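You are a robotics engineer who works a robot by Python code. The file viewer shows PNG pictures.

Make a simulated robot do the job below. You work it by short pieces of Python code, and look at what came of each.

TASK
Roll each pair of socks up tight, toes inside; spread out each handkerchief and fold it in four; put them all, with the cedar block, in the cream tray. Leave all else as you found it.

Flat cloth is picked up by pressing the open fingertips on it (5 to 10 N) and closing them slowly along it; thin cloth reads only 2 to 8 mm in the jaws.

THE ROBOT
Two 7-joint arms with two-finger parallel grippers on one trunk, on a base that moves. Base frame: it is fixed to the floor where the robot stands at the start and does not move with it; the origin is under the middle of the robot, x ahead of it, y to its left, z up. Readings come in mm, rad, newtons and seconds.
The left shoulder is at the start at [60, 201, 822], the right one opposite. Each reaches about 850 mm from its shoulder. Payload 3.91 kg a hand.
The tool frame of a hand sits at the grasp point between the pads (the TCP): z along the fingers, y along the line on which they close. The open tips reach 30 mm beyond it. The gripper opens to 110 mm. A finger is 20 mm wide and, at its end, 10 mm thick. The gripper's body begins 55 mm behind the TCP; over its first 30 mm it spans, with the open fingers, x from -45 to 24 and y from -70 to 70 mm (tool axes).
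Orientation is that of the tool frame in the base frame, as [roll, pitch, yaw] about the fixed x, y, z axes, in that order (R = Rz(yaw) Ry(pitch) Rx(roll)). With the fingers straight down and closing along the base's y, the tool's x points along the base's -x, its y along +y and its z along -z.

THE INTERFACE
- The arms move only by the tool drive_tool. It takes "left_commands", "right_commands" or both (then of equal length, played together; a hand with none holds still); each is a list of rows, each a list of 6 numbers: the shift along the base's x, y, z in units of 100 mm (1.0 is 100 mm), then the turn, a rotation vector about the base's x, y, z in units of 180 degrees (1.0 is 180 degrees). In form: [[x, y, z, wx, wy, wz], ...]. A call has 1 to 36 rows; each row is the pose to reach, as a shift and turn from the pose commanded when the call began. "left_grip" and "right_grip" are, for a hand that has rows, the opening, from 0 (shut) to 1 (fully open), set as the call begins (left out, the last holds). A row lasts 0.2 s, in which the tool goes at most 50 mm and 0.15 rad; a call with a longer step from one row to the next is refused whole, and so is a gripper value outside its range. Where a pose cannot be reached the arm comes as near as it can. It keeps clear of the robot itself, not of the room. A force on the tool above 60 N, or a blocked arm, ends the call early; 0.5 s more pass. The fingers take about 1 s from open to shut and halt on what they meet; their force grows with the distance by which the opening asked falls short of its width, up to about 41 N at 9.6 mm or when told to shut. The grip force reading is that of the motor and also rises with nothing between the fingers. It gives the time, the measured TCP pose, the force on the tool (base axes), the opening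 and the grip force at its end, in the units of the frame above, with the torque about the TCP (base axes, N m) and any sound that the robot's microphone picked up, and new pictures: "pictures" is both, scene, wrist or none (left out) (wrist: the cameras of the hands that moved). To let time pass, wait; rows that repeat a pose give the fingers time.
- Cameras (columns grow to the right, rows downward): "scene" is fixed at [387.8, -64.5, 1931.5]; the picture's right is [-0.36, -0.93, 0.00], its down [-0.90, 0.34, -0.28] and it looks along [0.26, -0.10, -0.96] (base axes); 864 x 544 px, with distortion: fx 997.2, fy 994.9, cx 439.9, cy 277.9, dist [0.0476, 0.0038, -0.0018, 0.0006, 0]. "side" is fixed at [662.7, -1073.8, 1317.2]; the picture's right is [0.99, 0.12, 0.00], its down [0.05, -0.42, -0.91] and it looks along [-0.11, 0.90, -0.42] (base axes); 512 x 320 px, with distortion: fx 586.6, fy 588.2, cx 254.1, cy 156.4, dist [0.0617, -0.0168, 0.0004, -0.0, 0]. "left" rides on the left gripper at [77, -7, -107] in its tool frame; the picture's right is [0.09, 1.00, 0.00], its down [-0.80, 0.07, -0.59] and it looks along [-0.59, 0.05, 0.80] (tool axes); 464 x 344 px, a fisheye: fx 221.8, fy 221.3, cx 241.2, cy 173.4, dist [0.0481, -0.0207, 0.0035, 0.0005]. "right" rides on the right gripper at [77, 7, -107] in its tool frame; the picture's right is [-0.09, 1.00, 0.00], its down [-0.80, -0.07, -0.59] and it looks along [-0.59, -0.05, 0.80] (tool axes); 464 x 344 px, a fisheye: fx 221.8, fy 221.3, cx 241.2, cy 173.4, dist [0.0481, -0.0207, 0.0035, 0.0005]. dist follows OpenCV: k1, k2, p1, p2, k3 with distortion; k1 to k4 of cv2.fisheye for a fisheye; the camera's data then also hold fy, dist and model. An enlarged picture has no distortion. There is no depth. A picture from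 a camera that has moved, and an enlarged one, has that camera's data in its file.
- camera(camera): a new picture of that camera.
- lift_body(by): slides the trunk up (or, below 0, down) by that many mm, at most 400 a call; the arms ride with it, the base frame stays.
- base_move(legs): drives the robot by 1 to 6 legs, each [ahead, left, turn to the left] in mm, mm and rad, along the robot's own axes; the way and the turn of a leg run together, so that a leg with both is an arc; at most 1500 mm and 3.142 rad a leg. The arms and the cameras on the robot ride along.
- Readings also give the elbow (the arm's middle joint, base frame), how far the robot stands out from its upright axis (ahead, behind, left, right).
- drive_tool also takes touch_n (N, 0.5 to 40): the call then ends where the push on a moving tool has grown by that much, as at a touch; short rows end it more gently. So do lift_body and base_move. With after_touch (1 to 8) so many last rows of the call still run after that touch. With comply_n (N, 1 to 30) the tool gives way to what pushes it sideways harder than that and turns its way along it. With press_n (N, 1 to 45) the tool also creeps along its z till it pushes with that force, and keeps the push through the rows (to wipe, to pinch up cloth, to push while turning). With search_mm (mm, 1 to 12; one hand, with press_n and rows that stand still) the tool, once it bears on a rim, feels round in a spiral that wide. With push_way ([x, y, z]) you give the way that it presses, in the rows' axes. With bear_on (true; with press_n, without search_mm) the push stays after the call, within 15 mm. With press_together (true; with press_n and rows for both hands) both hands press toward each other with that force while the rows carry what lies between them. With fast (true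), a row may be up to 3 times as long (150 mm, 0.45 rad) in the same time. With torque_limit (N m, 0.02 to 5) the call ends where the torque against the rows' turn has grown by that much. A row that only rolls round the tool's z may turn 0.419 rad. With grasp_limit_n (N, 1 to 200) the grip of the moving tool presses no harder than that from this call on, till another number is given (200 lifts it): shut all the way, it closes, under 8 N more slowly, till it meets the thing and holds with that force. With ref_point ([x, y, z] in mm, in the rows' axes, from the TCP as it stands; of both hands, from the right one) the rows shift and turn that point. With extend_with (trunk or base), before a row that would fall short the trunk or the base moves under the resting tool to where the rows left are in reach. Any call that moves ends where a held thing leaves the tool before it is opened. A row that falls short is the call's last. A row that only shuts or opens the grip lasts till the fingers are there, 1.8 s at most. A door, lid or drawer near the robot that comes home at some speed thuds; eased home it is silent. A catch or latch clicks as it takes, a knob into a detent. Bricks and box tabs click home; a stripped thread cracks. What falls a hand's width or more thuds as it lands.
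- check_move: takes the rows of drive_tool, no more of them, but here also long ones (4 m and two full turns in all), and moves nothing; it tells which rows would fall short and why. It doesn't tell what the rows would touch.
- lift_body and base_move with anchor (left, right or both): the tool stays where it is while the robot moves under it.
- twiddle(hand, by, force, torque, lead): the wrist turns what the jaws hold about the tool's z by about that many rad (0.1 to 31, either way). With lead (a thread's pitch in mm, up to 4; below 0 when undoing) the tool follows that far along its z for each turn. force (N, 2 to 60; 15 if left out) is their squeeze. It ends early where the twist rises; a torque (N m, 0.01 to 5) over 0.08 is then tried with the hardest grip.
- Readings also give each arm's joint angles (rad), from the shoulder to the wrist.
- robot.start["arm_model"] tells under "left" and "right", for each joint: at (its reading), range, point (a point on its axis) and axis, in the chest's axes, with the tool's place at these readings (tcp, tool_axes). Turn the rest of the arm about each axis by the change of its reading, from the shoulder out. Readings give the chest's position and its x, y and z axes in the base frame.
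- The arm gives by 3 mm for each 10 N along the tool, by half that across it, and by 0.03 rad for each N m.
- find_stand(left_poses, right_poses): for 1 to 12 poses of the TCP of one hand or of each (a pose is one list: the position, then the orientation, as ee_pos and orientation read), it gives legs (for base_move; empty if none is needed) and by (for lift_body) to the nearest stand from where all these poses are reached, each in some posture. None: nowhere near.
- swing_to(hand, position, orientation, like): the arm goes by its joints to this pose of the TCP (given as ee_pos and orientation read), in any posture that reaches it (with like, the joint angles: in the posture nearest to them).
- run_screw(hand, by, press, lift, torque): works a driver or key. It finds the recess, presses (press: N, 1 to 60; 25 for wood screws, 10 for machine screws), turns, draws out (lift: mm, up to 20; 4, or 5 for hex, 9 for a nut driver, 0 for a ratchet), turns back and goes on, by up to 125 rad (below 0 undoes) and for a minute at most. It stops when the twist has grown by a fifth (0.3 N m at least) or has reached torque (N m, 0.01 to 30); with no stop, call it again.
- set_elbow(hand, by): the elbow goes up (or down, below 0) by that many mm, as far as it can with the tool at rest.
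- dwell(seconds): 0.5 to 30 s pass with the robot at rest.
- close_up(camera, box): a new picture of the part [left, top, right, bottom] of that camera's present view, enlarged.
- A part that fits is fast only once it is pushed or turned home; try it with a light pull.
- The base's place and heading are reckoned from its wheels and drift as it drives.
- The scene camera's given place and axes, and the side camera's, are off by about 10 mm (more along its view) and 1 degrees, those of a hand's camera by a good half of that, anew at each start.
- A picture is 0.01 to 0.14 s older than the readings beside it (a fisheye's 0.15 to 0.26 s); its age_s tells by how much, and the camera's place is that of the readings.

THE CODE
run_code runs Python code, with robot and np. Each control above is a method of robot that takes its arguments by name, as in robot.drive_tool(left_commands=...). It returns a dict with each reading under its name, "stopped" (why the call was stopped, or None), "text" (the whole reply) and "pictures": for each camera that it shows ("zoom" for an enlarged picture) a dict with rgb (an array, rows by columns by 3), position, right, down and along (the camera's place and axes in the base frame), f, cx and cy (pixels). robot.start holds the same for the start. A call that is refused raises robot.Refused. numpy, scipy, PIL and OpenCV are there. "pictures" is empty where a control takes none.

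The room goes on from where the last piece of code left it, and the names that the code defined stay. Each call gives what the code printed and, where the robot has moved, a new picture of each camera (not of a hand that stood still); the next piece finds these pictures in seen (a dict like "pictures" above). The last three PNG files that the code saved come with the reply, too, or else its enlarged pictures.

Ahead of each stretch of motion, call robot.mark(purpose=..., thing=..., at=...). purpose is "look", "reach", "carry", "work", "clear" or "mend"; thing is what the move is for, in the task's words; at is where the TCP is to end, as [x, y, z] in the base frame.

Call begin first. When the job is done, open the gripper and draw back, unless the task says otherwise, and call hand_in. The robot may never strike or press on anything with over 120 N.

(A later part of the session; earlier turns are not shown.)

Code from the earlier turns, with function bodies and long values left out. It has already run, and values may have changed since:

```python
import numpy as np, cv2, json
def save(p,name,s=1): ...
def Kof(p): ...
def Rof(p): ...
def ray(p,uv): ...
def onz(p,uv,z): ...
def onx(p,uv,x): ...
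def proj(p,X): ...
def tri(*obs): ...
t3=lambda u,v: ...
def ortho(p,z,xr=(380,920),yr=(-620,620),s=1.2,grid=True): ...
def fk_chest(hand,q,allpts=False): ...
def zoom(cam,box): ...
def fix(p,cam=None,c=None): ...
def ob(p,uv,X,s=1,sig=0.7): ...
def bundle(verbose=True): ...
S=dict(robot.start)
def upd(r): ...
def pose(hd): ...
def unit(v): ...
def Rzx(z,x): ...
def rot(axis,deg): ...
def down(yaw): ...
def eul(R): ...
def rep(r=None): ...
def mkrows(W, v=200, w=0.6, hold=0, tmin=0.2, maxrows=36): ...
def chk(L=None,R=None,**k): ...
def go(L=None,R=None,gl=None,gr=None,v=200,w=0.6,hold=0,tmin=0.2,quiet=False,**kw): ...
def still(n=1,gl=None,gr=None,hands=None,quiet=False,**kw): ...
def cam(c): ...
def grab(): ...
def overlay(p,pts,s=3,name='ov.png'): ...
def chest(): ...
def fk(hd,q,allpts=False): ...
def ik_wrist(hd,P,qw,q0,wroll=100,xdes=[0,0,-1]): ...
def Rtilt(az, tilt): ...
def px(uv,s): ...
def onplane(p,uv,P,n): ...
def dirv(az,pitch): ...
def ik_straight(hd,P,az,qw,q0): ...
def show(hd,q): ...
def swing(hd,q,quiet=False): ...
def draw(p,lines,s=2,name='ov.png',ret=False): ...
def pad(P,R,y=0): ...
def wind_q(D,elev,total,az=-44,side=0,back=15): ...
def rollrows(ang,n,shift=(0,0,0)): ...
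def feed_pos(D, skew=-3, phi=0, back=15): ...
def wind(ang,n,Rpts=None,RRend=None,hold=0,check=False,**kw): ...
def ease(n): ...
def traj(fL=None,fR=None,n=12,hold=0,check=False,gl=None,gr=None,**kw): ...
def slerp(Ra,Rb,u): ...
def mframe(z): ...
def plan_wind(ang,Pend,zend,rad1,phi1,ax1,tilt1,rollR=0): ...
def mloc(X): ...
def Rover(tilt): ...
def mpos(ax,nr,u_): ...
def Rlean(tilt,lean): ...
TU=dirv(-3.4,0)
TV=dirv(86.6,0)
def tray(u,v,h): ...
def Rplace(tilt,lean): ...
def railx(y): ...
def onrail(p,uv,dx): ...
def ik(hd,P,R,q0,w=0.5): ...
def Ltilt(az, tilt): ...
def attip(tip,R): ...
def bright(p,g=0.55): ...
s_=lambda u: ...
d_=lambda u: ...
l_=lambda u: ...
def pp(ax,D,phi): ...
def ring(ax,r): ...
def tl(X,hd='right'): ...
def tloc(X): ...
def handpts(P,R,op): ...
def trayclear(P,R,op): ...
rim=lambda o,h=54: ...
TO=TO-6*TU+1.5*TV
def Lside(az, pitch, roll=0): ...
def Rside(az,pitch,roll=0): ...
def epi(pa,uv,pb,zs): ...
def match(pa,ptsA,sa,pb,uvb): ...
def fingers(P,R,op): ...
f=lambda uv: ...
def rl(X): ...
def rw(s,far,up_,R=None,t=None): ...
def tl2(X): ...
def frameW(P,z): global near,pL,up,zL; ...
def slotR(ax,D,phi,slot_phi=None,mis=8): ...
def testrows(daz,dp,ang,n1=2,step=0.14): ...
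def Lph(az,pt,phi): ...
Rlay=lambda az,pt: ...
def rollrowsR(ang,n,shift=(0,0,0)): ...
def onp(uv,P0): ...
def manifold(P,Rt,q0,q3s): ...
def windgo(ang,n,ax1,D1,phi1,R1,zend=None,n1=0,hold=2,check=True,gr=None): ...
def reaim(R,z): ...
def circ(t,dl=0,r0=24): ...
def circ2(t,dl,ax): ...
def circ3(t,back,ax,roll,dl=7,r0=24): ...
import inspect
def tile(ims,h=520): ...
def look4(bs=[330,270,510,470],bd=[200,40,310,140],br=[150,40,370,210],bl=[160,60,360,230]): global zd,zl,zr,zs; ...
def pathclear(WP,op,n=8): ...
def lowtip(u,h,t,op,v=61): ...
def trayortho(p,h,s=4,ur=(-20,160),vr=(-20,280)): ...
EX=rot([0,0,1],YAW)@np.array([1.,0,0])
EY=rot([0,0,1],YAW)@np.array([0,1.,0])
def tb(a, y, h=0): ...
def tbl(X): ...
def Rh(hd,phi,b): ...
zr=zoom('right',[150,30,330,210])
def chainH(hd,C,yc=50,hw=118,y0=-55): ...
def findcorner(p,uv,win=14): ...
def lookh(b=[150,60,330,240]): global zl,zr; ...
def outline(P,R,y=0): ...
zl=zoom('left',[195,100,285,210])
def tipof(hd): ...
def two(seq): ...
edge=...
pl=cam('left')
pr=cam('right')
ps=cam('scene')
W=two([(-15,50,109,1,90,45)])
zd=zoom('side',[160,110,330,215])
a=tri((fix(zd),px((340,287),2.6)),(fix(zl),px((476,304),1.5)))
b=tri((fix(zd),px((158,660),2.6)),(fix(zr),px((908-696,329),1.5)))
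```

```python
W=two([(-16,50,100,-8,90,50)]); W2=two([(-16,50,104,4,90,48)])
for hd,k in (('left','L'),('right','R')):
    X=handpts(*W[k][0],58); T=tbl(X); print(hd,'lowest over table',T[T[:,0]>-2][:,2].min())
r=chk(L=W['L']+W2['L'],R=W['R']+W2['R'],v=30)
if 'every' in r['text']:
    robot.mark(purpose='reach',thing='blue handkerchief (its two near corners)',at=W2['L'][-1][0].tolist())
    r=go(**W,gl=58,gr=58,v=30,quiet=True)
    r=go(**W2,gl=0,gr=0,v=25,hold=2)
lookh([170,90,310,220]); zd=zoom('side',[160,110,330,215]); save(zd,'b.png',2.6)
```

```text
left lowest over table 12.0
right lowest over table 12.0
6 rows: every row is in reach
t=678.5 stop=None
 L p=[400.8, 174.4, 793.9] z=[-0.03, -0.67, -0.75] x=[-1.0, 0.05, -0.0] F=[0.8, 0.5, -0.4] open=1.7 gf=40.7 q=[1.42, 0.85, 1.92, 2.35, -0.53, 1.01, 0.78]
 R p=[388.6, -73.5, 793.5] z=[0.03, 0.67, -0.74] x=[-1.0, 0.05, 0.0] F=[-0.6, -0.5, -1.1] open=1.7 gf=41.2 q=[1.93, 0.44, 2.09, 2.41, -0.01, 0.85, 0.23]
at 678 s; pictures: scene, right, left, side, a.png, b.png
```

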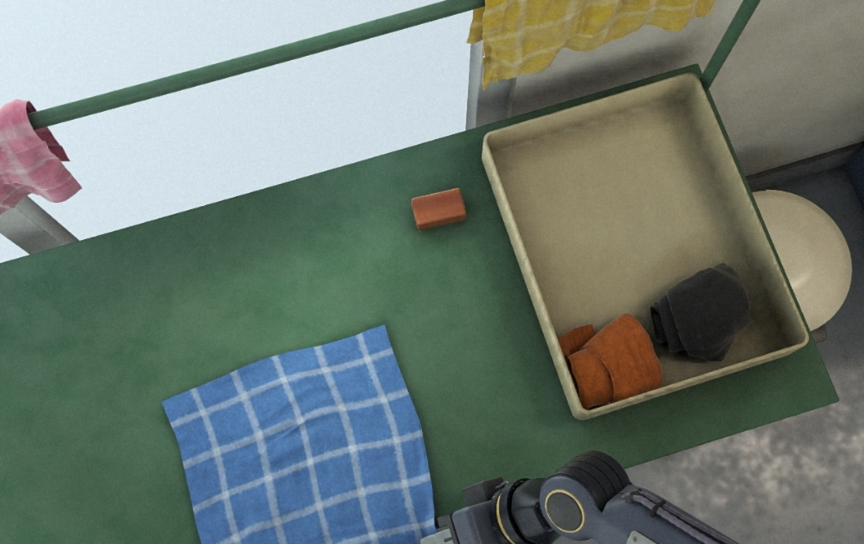

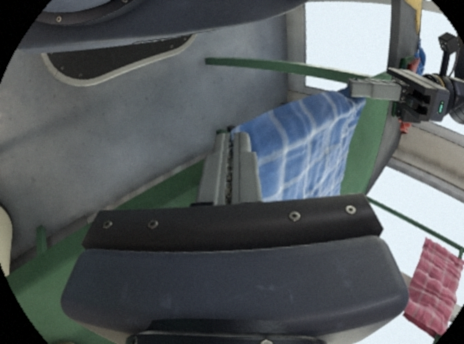

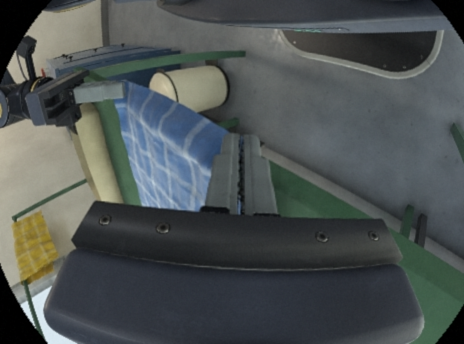

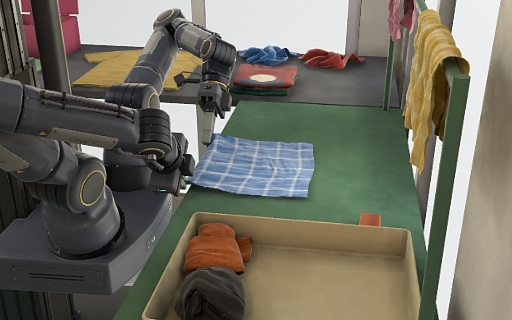

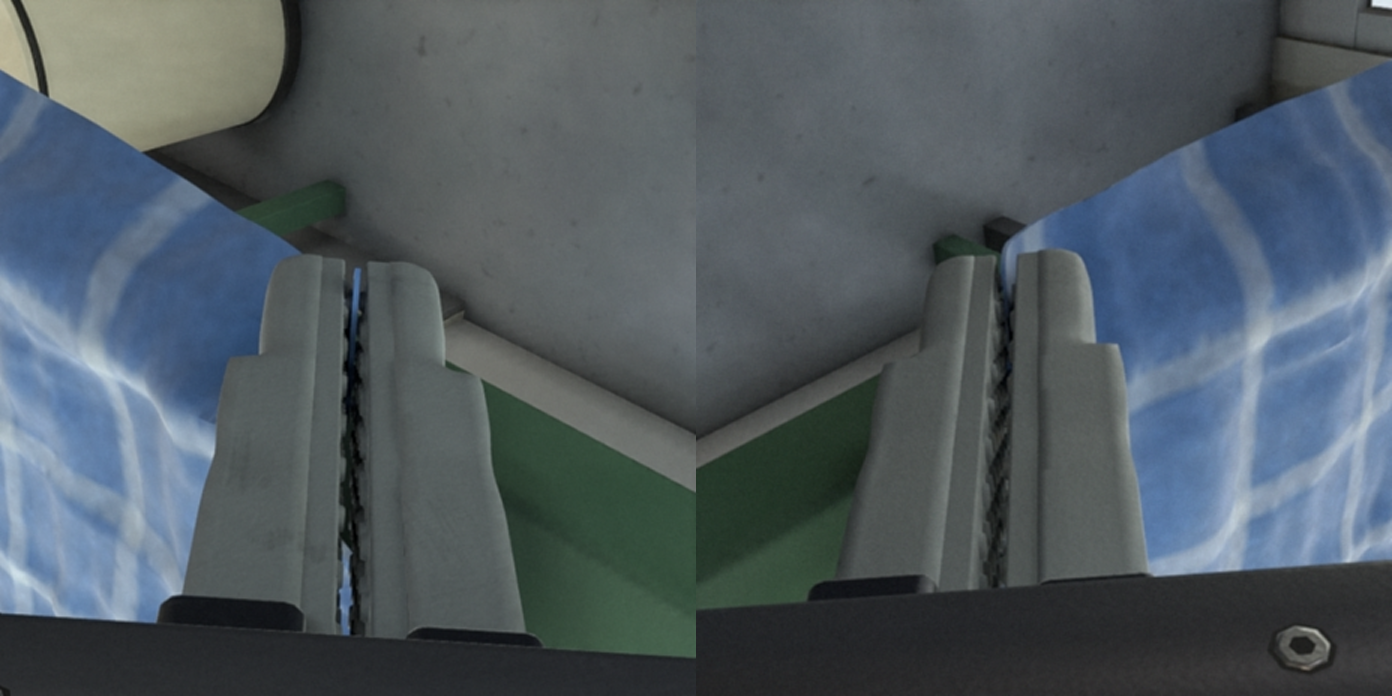

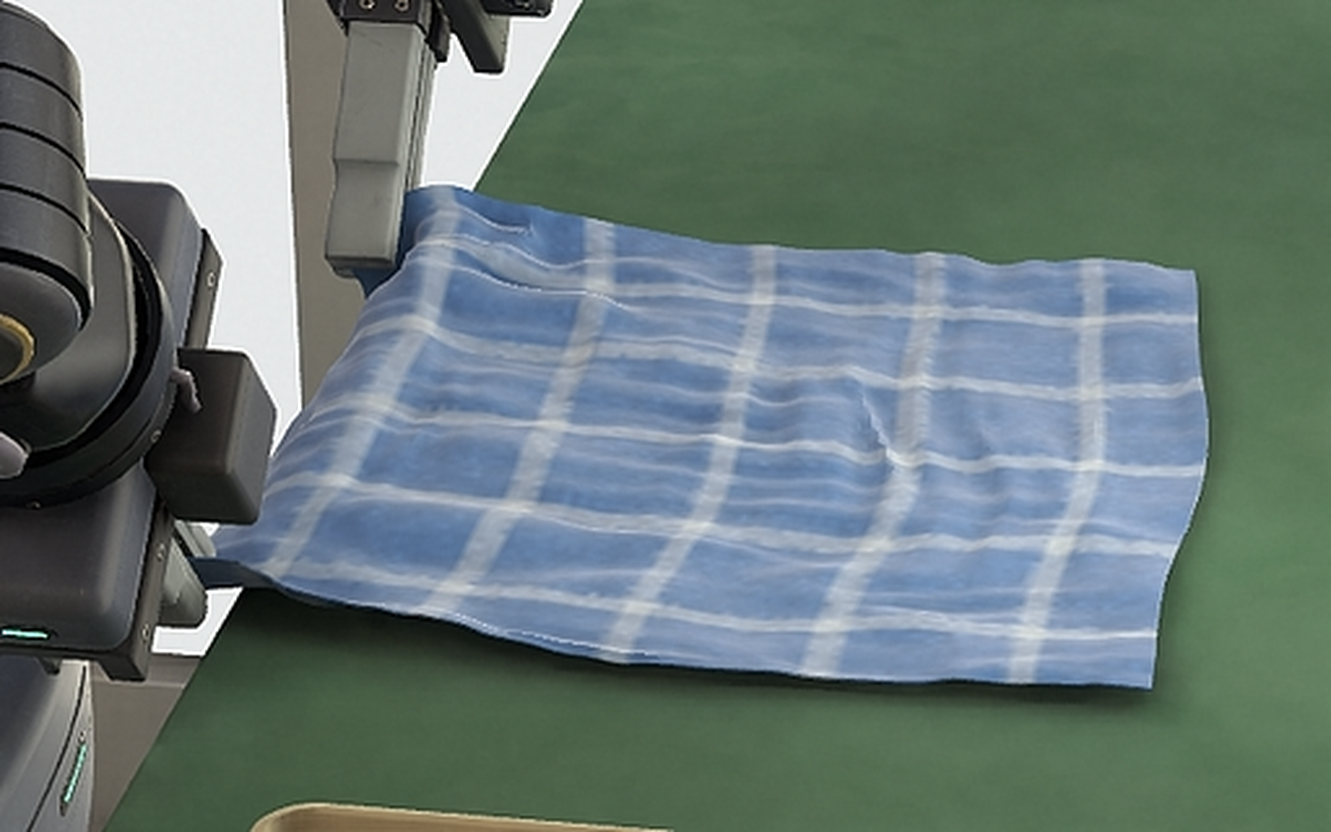

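```python
def two(seq):
    out=dict(L=[],R=[])
    for row in seq:
        a,y,hw,h,ph,b=row[:6]; sk=row[6] if len(row)>6 else 0
        out['L'].append(attip(tb(a+sk,y+hw,h),Rh('left',ph,b))); out['R'].append(attip(tb(a-sk,y-hw,h),Rh('right',ph,b)))
    return out
zs=zoom('scene',[140,290,420,470]); ps=cam('scene')
FL=tbl(onz(fix(ps),(163,402),769)); FR=tbl(onz(fix(ps),(384,325),769)); print(FL,FR)
af=(FL[0]+FR[0])/2; sk=(FL[0]-FR[0])/2; yf=(FL[1]+FR[1])/2; a1=af-8
seq=[(0,50,105,34,108,42,0),(48,51,106,78,148,24,sk*.2),(106,53,106,98,188,0,sk*.5),(165,55,106,76,222,-22,sk*.8),(a1-20,yf,106,40,243,-38,sk),(a1,yf,106,20,250,-45,sk)]
W=two(seq)
for k in 'LR':
    print(k,[tbl(handpts(P,R,2))[:,2].min() for P,R in W[k]])
r=chk(**W,v=110,w=0.7)
if 'every' in r['text']:
    robot.mark(purpose='work',thing='blue handkerchief (first fold)',at=W['L'][-1][0].tolist())
    r=go(**W,v=110,w=0.7,hold=1)
    print(S['left_elbow'],S['right_elbow'])
    lookh([130,50,350,220]); zd=zoom('side',[190,110,360,215]); save(zd,'b.png',2.6); zs=zoom('scene',[120,270,480,500]); save(zs,'c.png',1.5)
```

```text
[230. 192.   2.] [241. -78.   2.]
L [np.float64(23.0), np.float64(24.0), np.float64(33.0), np.float64(20.0), np.float64(17.0), np.float64(9.0)]
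R [np.float64(23.0), np.float64(24.0), np.float64(33.0), np.float64(20.0), np.float64(17.0), np.float64(9.0)]
26 rows: every row is in reach
t=684.1 stop=None
 L p=[631.4, 172.8, 806.4] z=[0.21, -0.71, -0.67] x=[0.94, -0.05, 0.35] F=[0.8, 0.4, -0.2] open=1.7 gf=40.6 q=[0.56, 0.49, 0.69, 1.75, 0.21, 0.76, 2.8]
 R p=[630.2, -81.5, 806.8] z=[0.28, 0.7, -0.66] x=[0.94, -0.05, 0.34] F=[-0.8, -0.3, -0.9] open=1.7 gf=41.3 q=[0.49, 0.4, 0.51, 1.8, 0.39, 0.73, 2.69]
[328.0, 438.0, 1073.0] [312.0, -311.0, 1093.0]
at 684 s; pictures: scene, right, left, side, a.png, b.png, c.png
```

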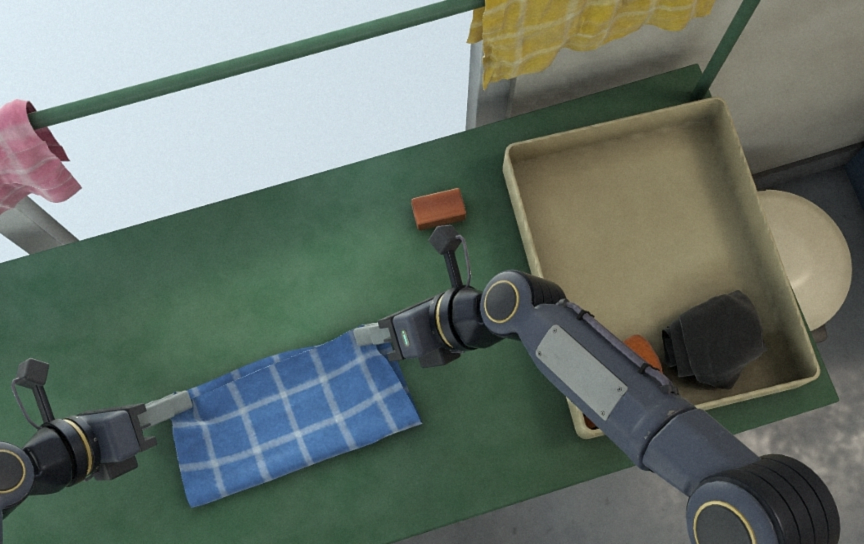

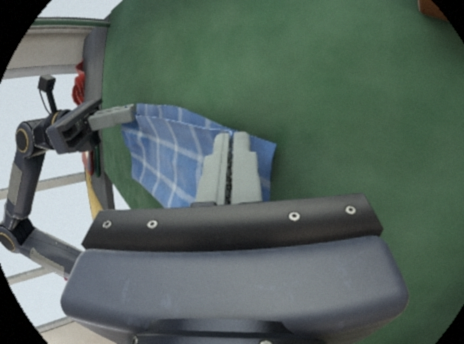

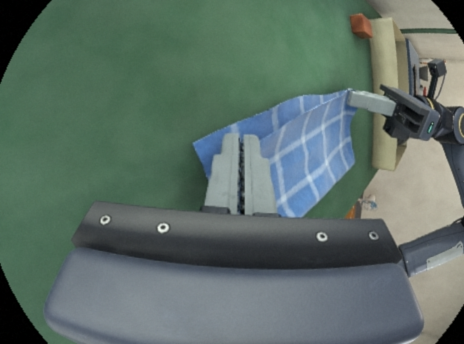

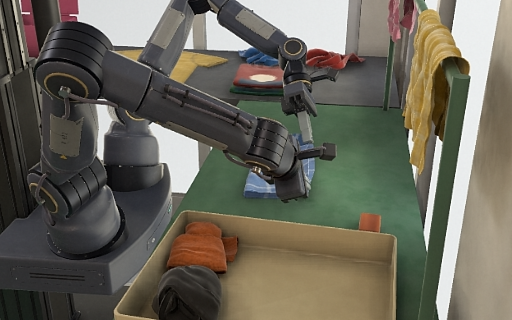

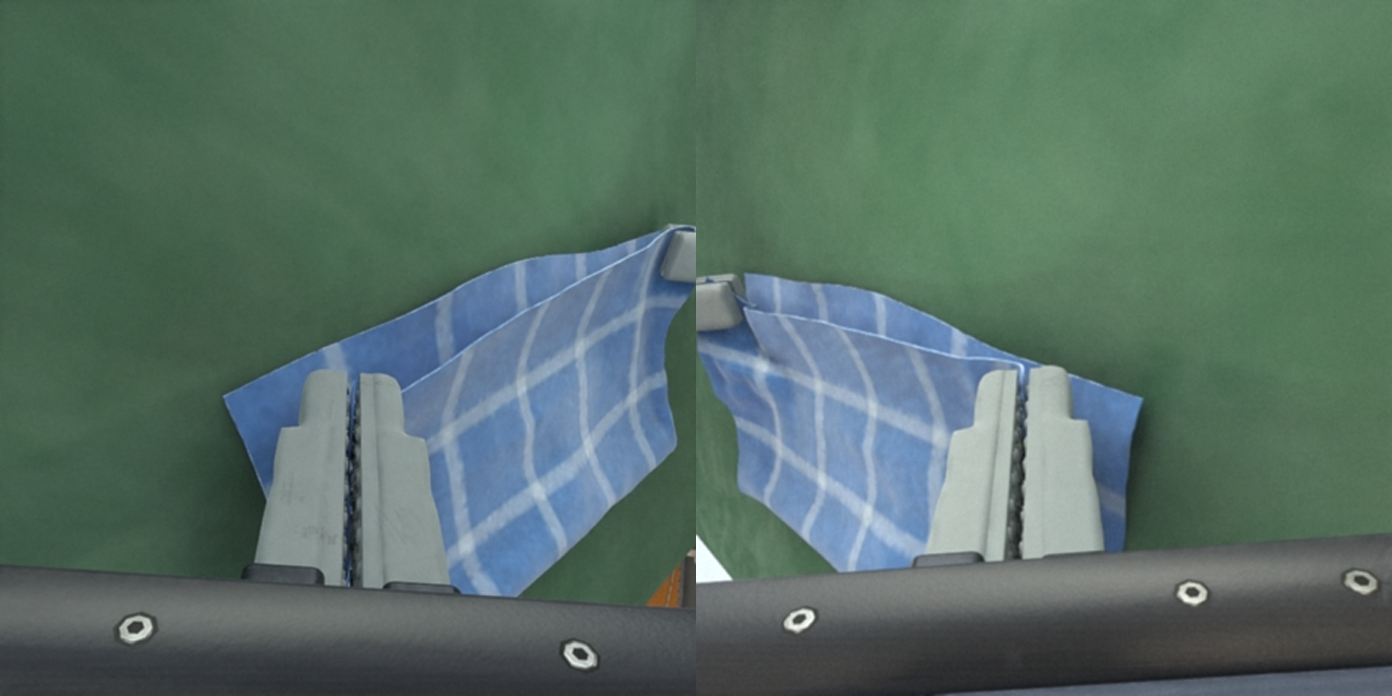

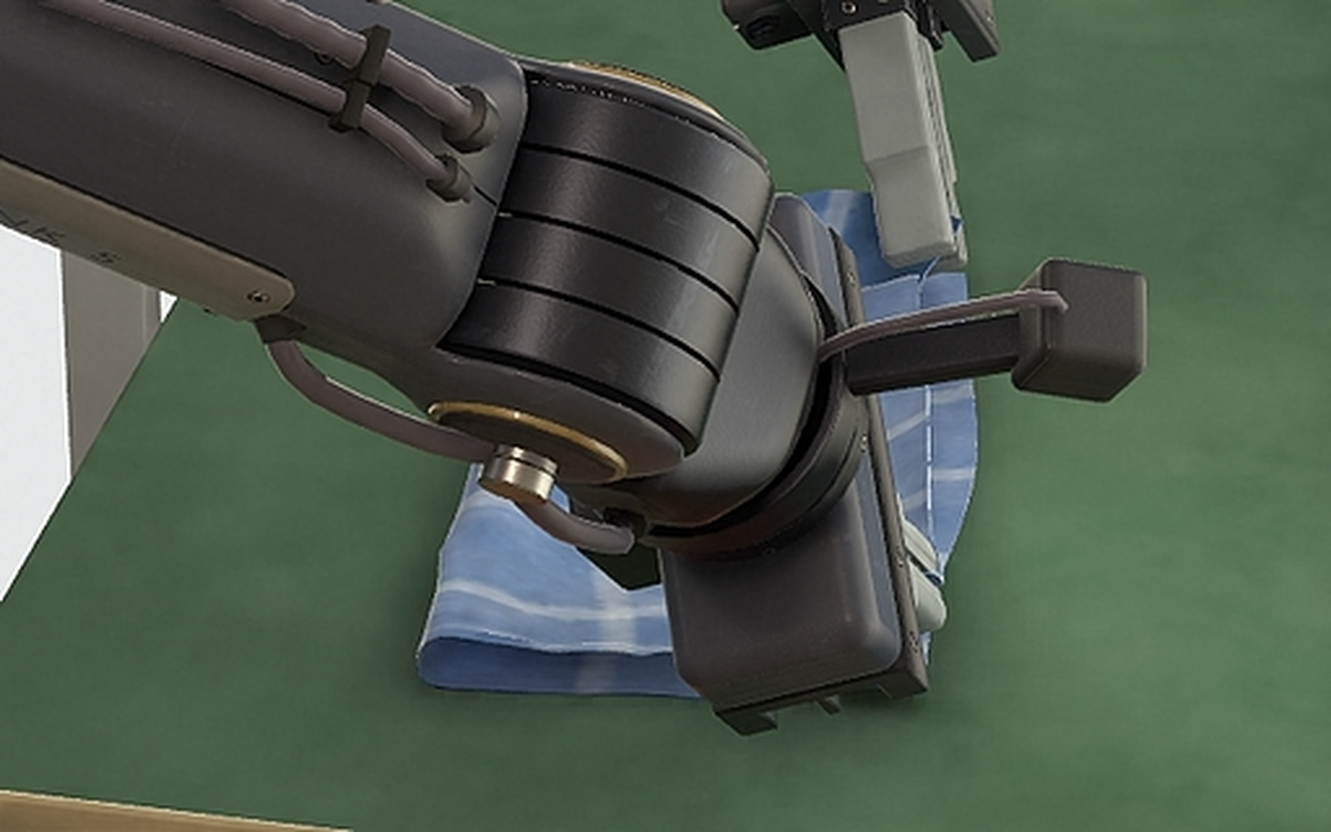

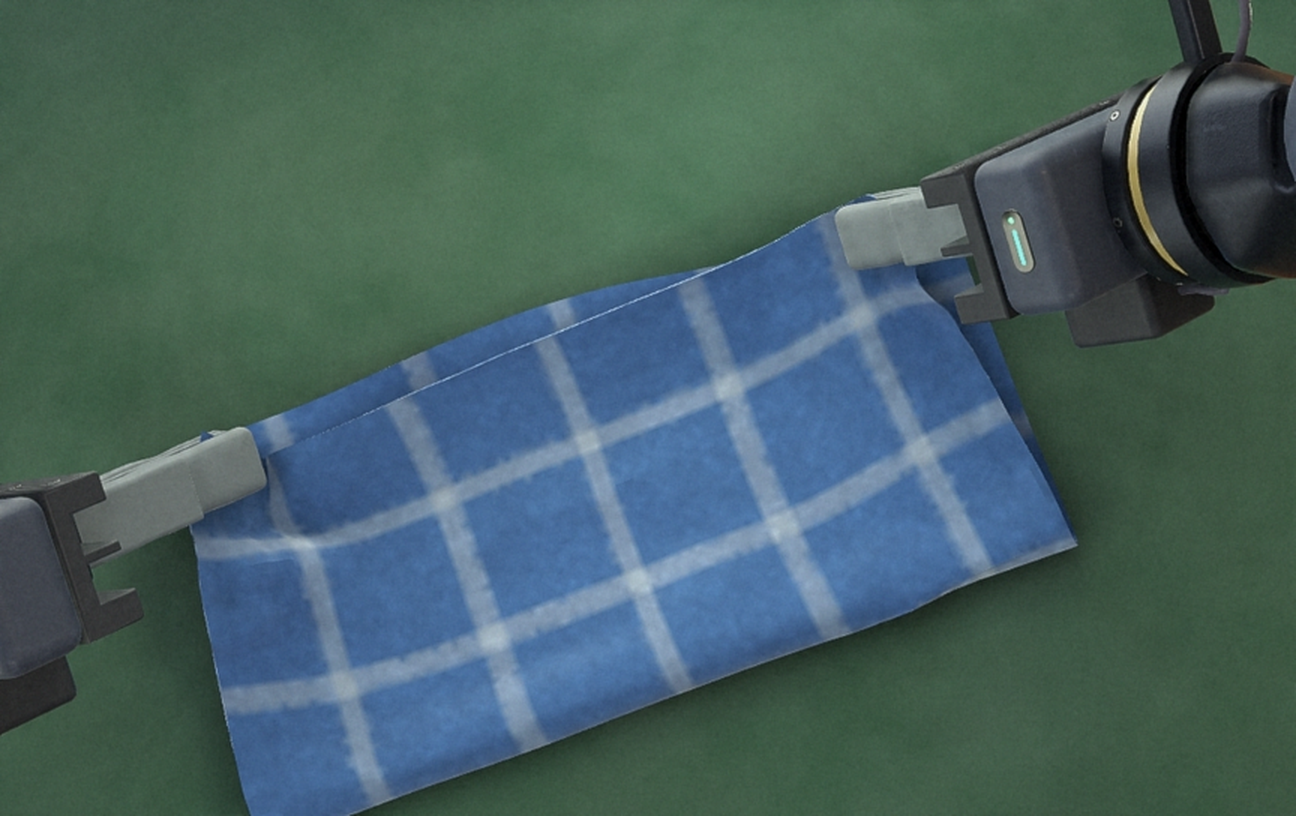

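```python
print(r['text'][-700:])
p0=dict(robot.start['pictures']['scene']); p0['cam']='scene'; ps=cam('scene')
o0=ortho(fix(p0),825,(400,860),(-620,-180),1.6); o1=ortho(fix(ps),825,(400,860),(-620,-180),1.6)
save(np.hstack([o0,o1]),'a.png')
for k in range(len(seq)):
    P,R=W['R'][k]; print(k,(P-200*R[:,2]).round(0),(P-260*R[:,2]).round(0),{a:float(b) for a,b in trayclear(P,R,2).items()})
print(fk('right',S['right_joint angles'],True)[2].round(0))
```

```text
806.8]
right_orientation: [-2.354, -0.351, -0.051]
right_ft_force: [-0.8, -0.3, -0.9]
right_ft_torque: [0.14, -0.1, -0.05]
right_opening: 1.7
right_gripper_force: 41.3
right_joint angles: [0.489, 0.403, 0.511, 1.803, 0.393, 0.731, 2.691]
right_elbow: [312.0, -311.0, 1093.0]
left joints allow a turn about the tool's z of: [6.283, -0.349]
right joints allow a turn about the tool's z of: [0.349, -6.283]
the right wrist leant on something, up to 30 N
trunk travel left (down, up): [-266.0, 324.0]
robot x, y, heading: [132.4, 56.3, -0.004]
stands out: [570.0, 290.0, 460.0, 440.0]
chest position: [135.3, 54.7, 821.8]
chest axes: [[1.0, 0.002, -0.0018], [-0.002, 1.0, 0.0001], [0.0018, -0.0001, 1.0]]
0 [ 444. -228.  947.] [ 454. -273.  986.] {'near': 59.0, 'far': 336.0, 'left': 59.0, 'right': 273.0, 'floor': 19.0}
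1 [ 523. -271.  895.] [ 541. -327.  908.] {'near': 33.0, 'far': 243.0, 'left': 16.0, 'right': 236.0, 'floor': 20.0}
2 [ 502. -288.  865.] [ 499. -348.  865.] {'near': 13.0, 'far': 246.0, 'left': 3.0, 'right': 234.0, 'floor': 29.0}
3 [ 500. -269.  901.] [ 480. -324.  916.] {'near': 35.0, 'far': 218.0, 'left': 19.0, 'right': 238.0, 'floor': 16.0}
4 [ 545. -237.  933.] [ 526. -284.  966.] {'near': 85.0, 'far': 177.0, 'left': 52.0, 'right': 267.0, 'floor': 13.0}
5 [ 574. -220.  940.] [ 558. -262.  980.] {'near': 112.0, 'far': 156.0, 'left': 61.0, 'right': 284.0, 'floor': 5.0}
[[ 194.  -91.  671.]
 [ 194. -146.  822.]
 [ 230. -196.  903.]
 [ 312. -311. 1093.]
 [ 395. -283. 1045.]
 [ 572. -224.  943.]
 [ 591. -175.  897.]]
at 684 s; pictures: a.png
```

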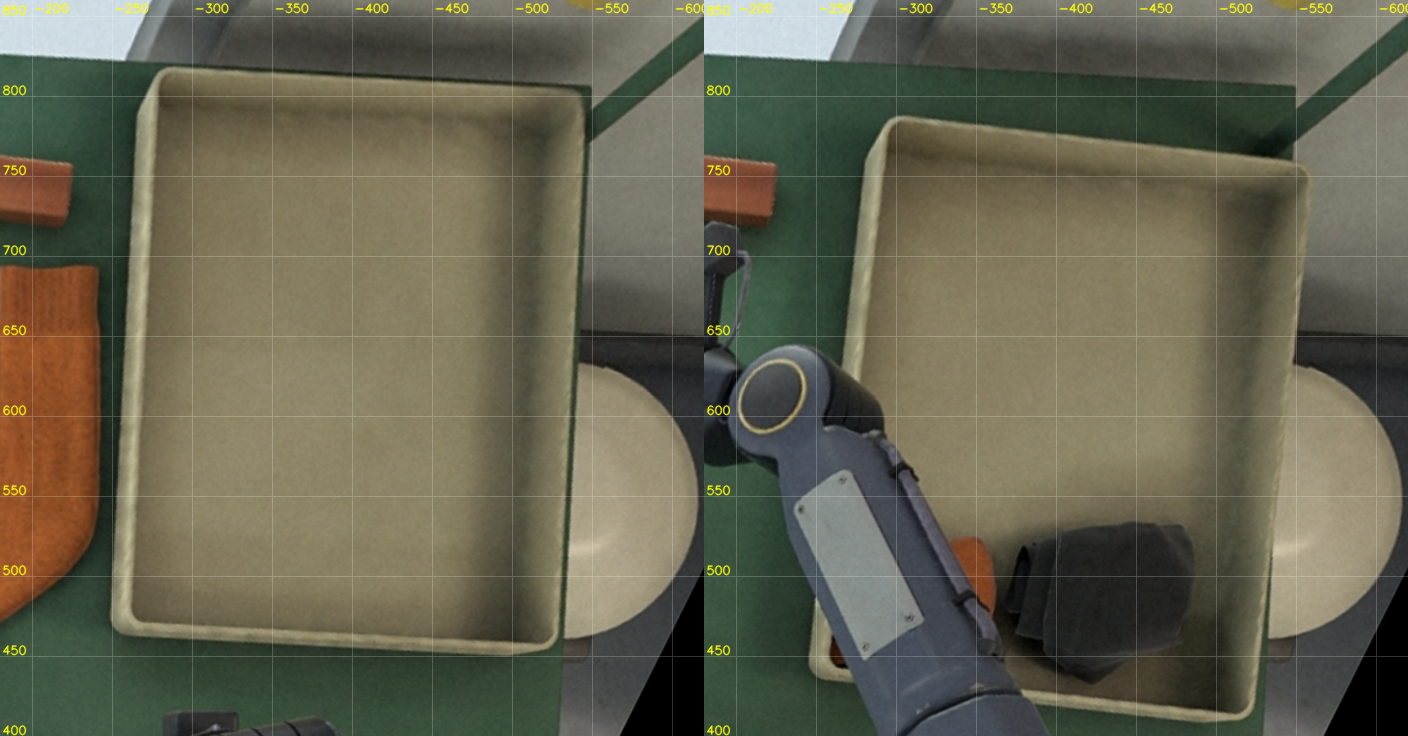

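```python
_src=inspect.getsource(go).replace("('short','sound','heard','left the')","('short','sound','heard','left the','leant','struck','bump','touch')"); exec(_src)
Wa=two([(a1+4,yf,106,20,252,-45,sk+2)])
Wb=two([(a1+4,yf,140,22,252,-45,sk+2),(a1-2,yf,165,50,245,-47,sk+2)])
r=chk(L=Wa['L']+Wb['L'],R=Wa['R']+Wb['R'],v=50)
if 'every' in r['text']:
    r=go(**Wa,v=30,quiet=True)
    robot.mark(purpose='clear',thing='blue handkerchief (let go after the first fold)',at=Wb['L'][-1][0].tolist())
    r=still(2,gl=13,gr=13,quiet=True)
    r=go(**Wb,v=[50,90])
    lookh([130,50,350,220]); zd=zoom('side',[190,110,360,215]); save(zd,'b.png',2.6); zs=zoom('scene',[120,270,480,530]); save(zs,'c.png',1.5)
```

```text
10 rows: every row is in reach
t=687.9 stop=None
 L p=[633.2, 232.1, 836.5] z=[0.27, -0.7, -0.66] x=[0.91, -0.04, 0.42] F=[1.1, 0.7, -0.3] open=12.5 gf=0.1 q=[0.66, 0.38, 0.66, 1.71, 0.31, 0.88, 2.62]
 R p=[620.8, -139.2, 837.1] z=[0.34, 0.67, -0.67] x=[0.91, -0.05, 0.42] F=[-0.7, -0.8, -0.9] open=12.5 gf=0.0 q=[0.6, 0.28, 0.49, 1.79, 0.44, 0.85, 2.56]
at 688 s; pictures: scene, right, left, side, a.png, b.png, c.png
```

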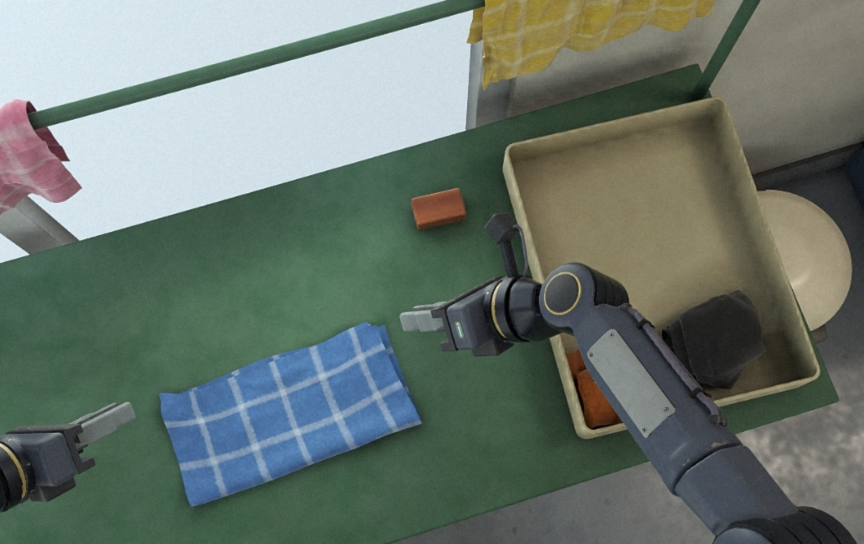

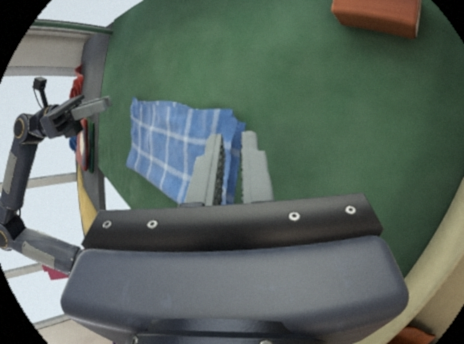

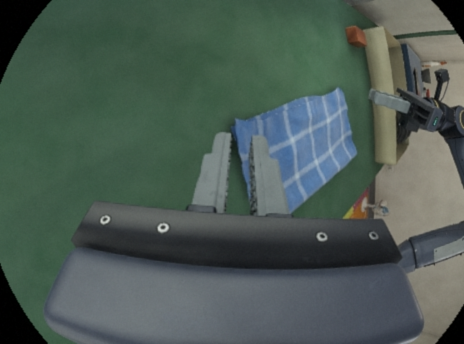

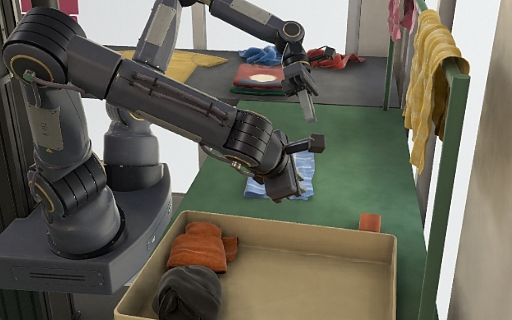

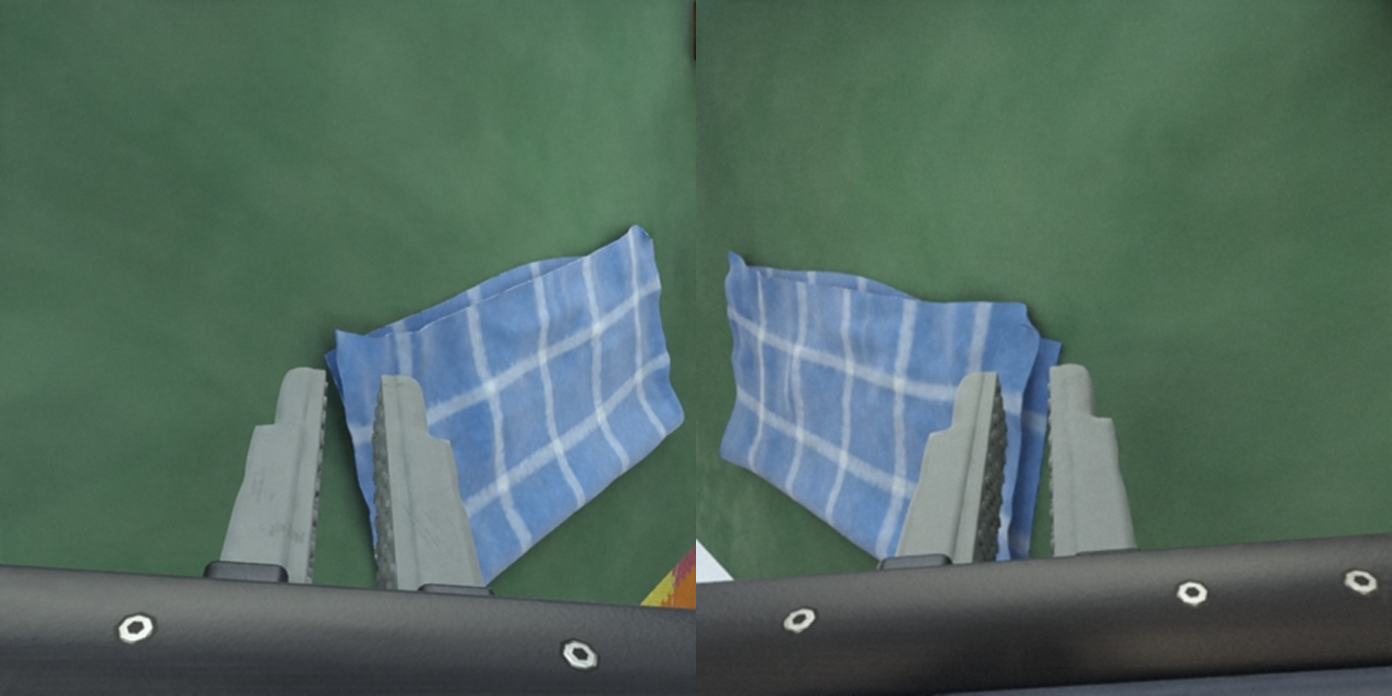

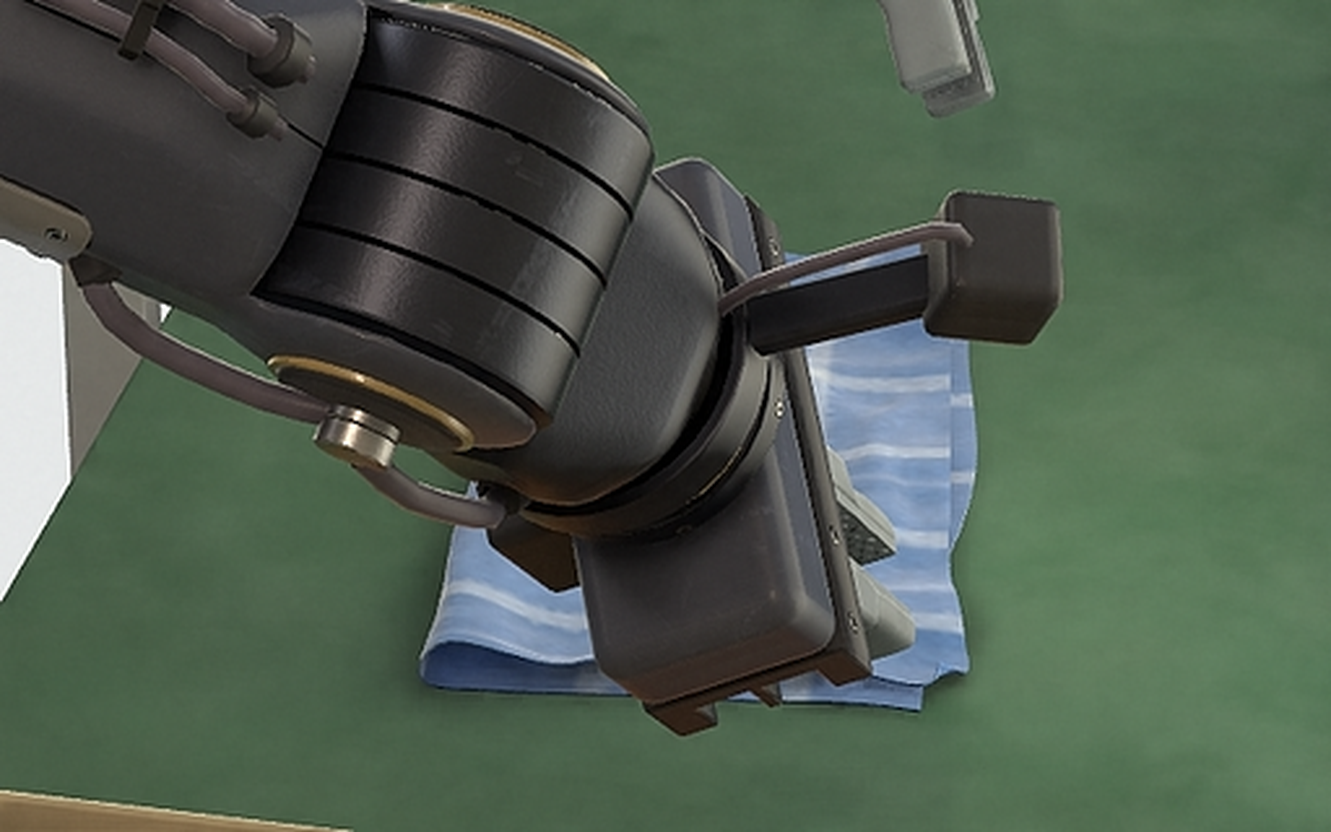

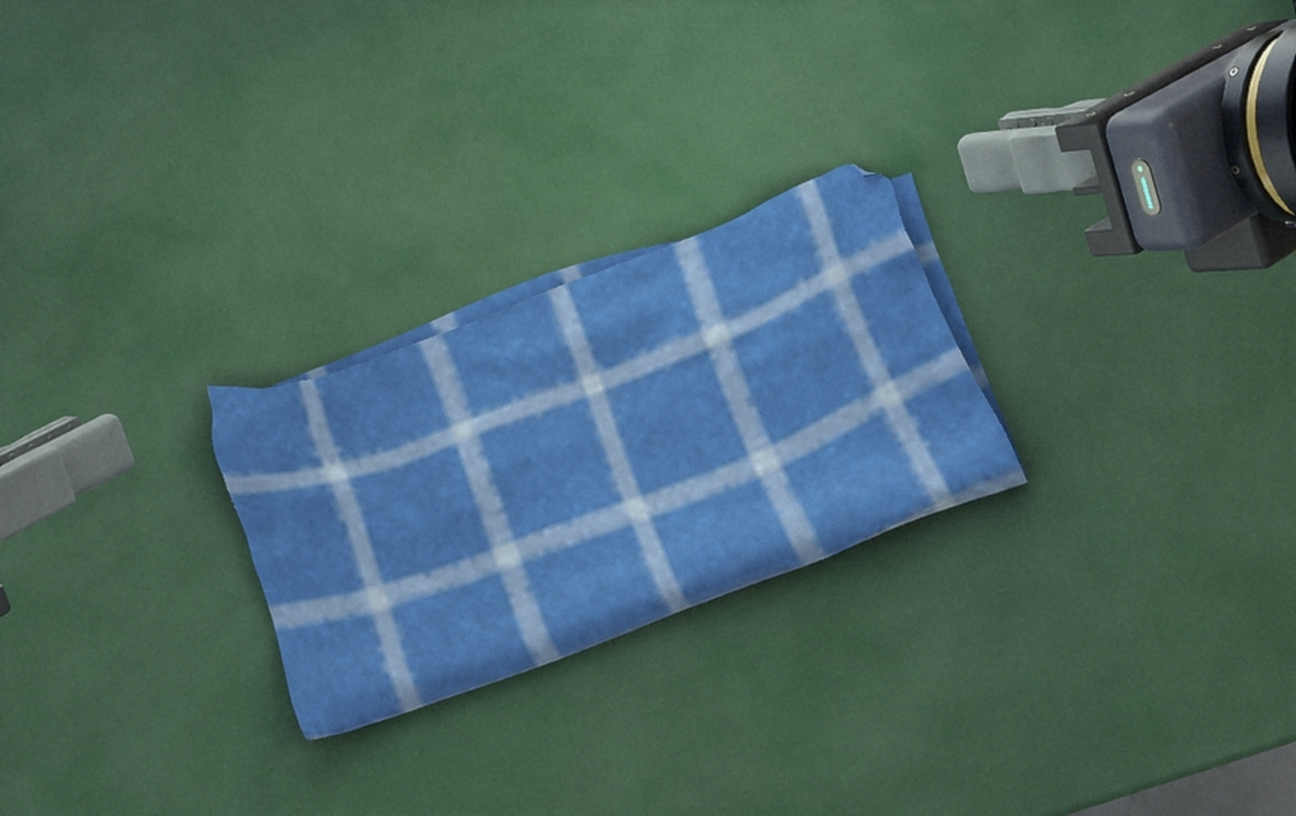

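```python
def rimfit(p,init,show=None):
    q=fix(p); g=cv2.GaussianBlur(np.asarray(p['rgb']).astype(np.float32),(0,0),0.7); f=g[...,0]*0.7+g[...,1]*0.3
    us=np.linspace(25,315,40); vs=np.linspace(25,240,30)
    def pts(x,off):
        c,s=np.cos(x[2]),np.sin(x[2]); U=np.array([c,s,0]); V=np.array([s,-c,0]); O=np.array([x[0],x[1],825.])
        uv=np.vstack([np.c_[us,0*us+x[3]-off],np.c_[us,0*us+x[4]+off],np.c_[0*vs+x[5]-off,vs],np.c_[0*vs+x[6]+off,vs]])
        return proj(q,O+uv[:,:1]*U+uv[:,1:]*V).astype(np.float32)
    def val(x,off): P=pts(x,off); return cv2.remap(f,P[:,0:1],P[:,1:2],cv2.INTER_LINEAR)[:,0]
    def cost(x): return -np.clip(val(x,0)-0.5*(val(x,4.5)+val(x,-4.5)),-5,35).sum()
    return cost,pts
from scipy.optimize import minimize
def fittray(p,x0,dims=None):
    cost,pts=rimfit(p,x0); best=None
    rng=np.random.default_rng(0)
    for k in range(40):
        if dims is None:
            fn=lambda y:cost([y[0],y[1],y[2]/200,-3,y[3],-3,y[4]]); y0=np.array([x0[0],x0[1],x0[2]*200,270,346])+rng.normal(0,2.5,5)
        else:
            fn=lambda y:cost([y[0],y[1],y[2]/200,-3,dims[0],-3,dims[1]]); y0=np.array([x0[0],x0[1],x0[2]*200])+rng.normal(0,3,3)
        s=minimize(fn,y0,method='Nelder-Mead',options=dict(initial_simplex=np.vstack([y0,y0+2*np.eye(len(y0))])))
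        if best is None or s.fun<best.fun: best=s
    y=best.x.copy(); y[2]/=200; return y,best.fun
T0,c0=fittray(p0,[468,-256,np.radians(-3.2)]); print('start',T0.round(3),np.degrees(T0[2]),c0)
ps=cam('scene'); T1,c1=fittray(ps,[441,-252,np.radians(-6.3)],T0[3:]); print('now',T1.round(3),np.degrees(T1[2]),c1)
def settray(T):
    global TO,TU,TV
    TO=np.array([T[0],T[1],771.]); TU=np.array([np.cos(T[2]),np.sin(T[2]),0]); TV=np.array([-np.sin(T[2]),np.cos(T[2]),0])
settray(T0); c_0=tray(171,134,0); settray(T1); print('centre shift',(tray(171,134,0)-c_0).round(1))
TYAW=np.degrees(T1[2])
def Rplace(tilt,lean,yaw=90): return rot(TU,lean)@rot(TV,-tilt)@down(np.degrees(np.arctan2(TU[1],TU[0]))+yaw)
rim=[tray(-3,-3,54),tray(T0[4],-3,54),tray(T0[4],T0[3],54),tray(-3,T0[3],54),tray(-3,-3,54)]
draw(ps,[rim],1.6,'a.png')
def tabortho(p,h=3,ar=(-40,300),yr=(-130,260),s=3):
    A,Y=np.meshgrid(np.arange(ar[1],ar[0],-1/s),np.arange(yr[1],yr[0],-1/s),indexing='ij')
    W=np.array([408,0,767.+h])+A.reshape(-1,1)*EX+Y.reshape(-1,1)*EY; uv=proj(fix(p),W).astype(np.float32)
    im=cv2.remap(np.ascontiguousarray(p['rgb']).astype(np.uint8),uv[:,0].reshape(A.shape),uv[:,1].reshape(A.shape),cv2.INTER_CUBIC); ov=im.copy()
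    as_=range(int(np.ceil(ar[0]/20))*20,ar[1],20); ys=range(int(np.ceil(yr[0]/20))*20,yr[1],20)
    for a in as_: y=int((ar[1]-a)*s); cv2.line(ov,(0,y),(im.shape[1],y),(255,255,255),1)
    for v in ys: x=int((yr[1]-v)*s); cv2.line(ov,(x,0),(x,im.shape[0]),(255,255,255),1)
    im=cv2.addWeighted(im,.82,ov,.18,0)
    for a in as_: cv2.putText(im,str(a),(2,int((ar[1]-a)*s)-2),0,.4,(255,255,0),1,cv2.LINE_AA)
    for v in ys: cv2.putText(im,str(v),(int((yr[1]-v)*s)+2,12),0,.4,(255,255,0),1,cv2.LINE_AA)
    return im
save(tabortho(zs,5,(70,290),(-120,230),3.6),'b.png')
for yaw in (177,-3):
    chk(R=[(tb(170,55,90),down(yaw)),(tb(170,55,36),down(yaw))])
```

```text
start [ 471.894 -259.525   -0.055  265.71   344.612] -3.162297097125532 -4885.3505859375
now [ 443.266 -255.794   -0.116] -6.66212316838853 -3513.4560546875
centre shift [-37.7  -6.    0. ]
14 rows: every row is in reach
42 rows: every row is in reach
at 688 s; pictures: scene, side, a.png, b.png
```

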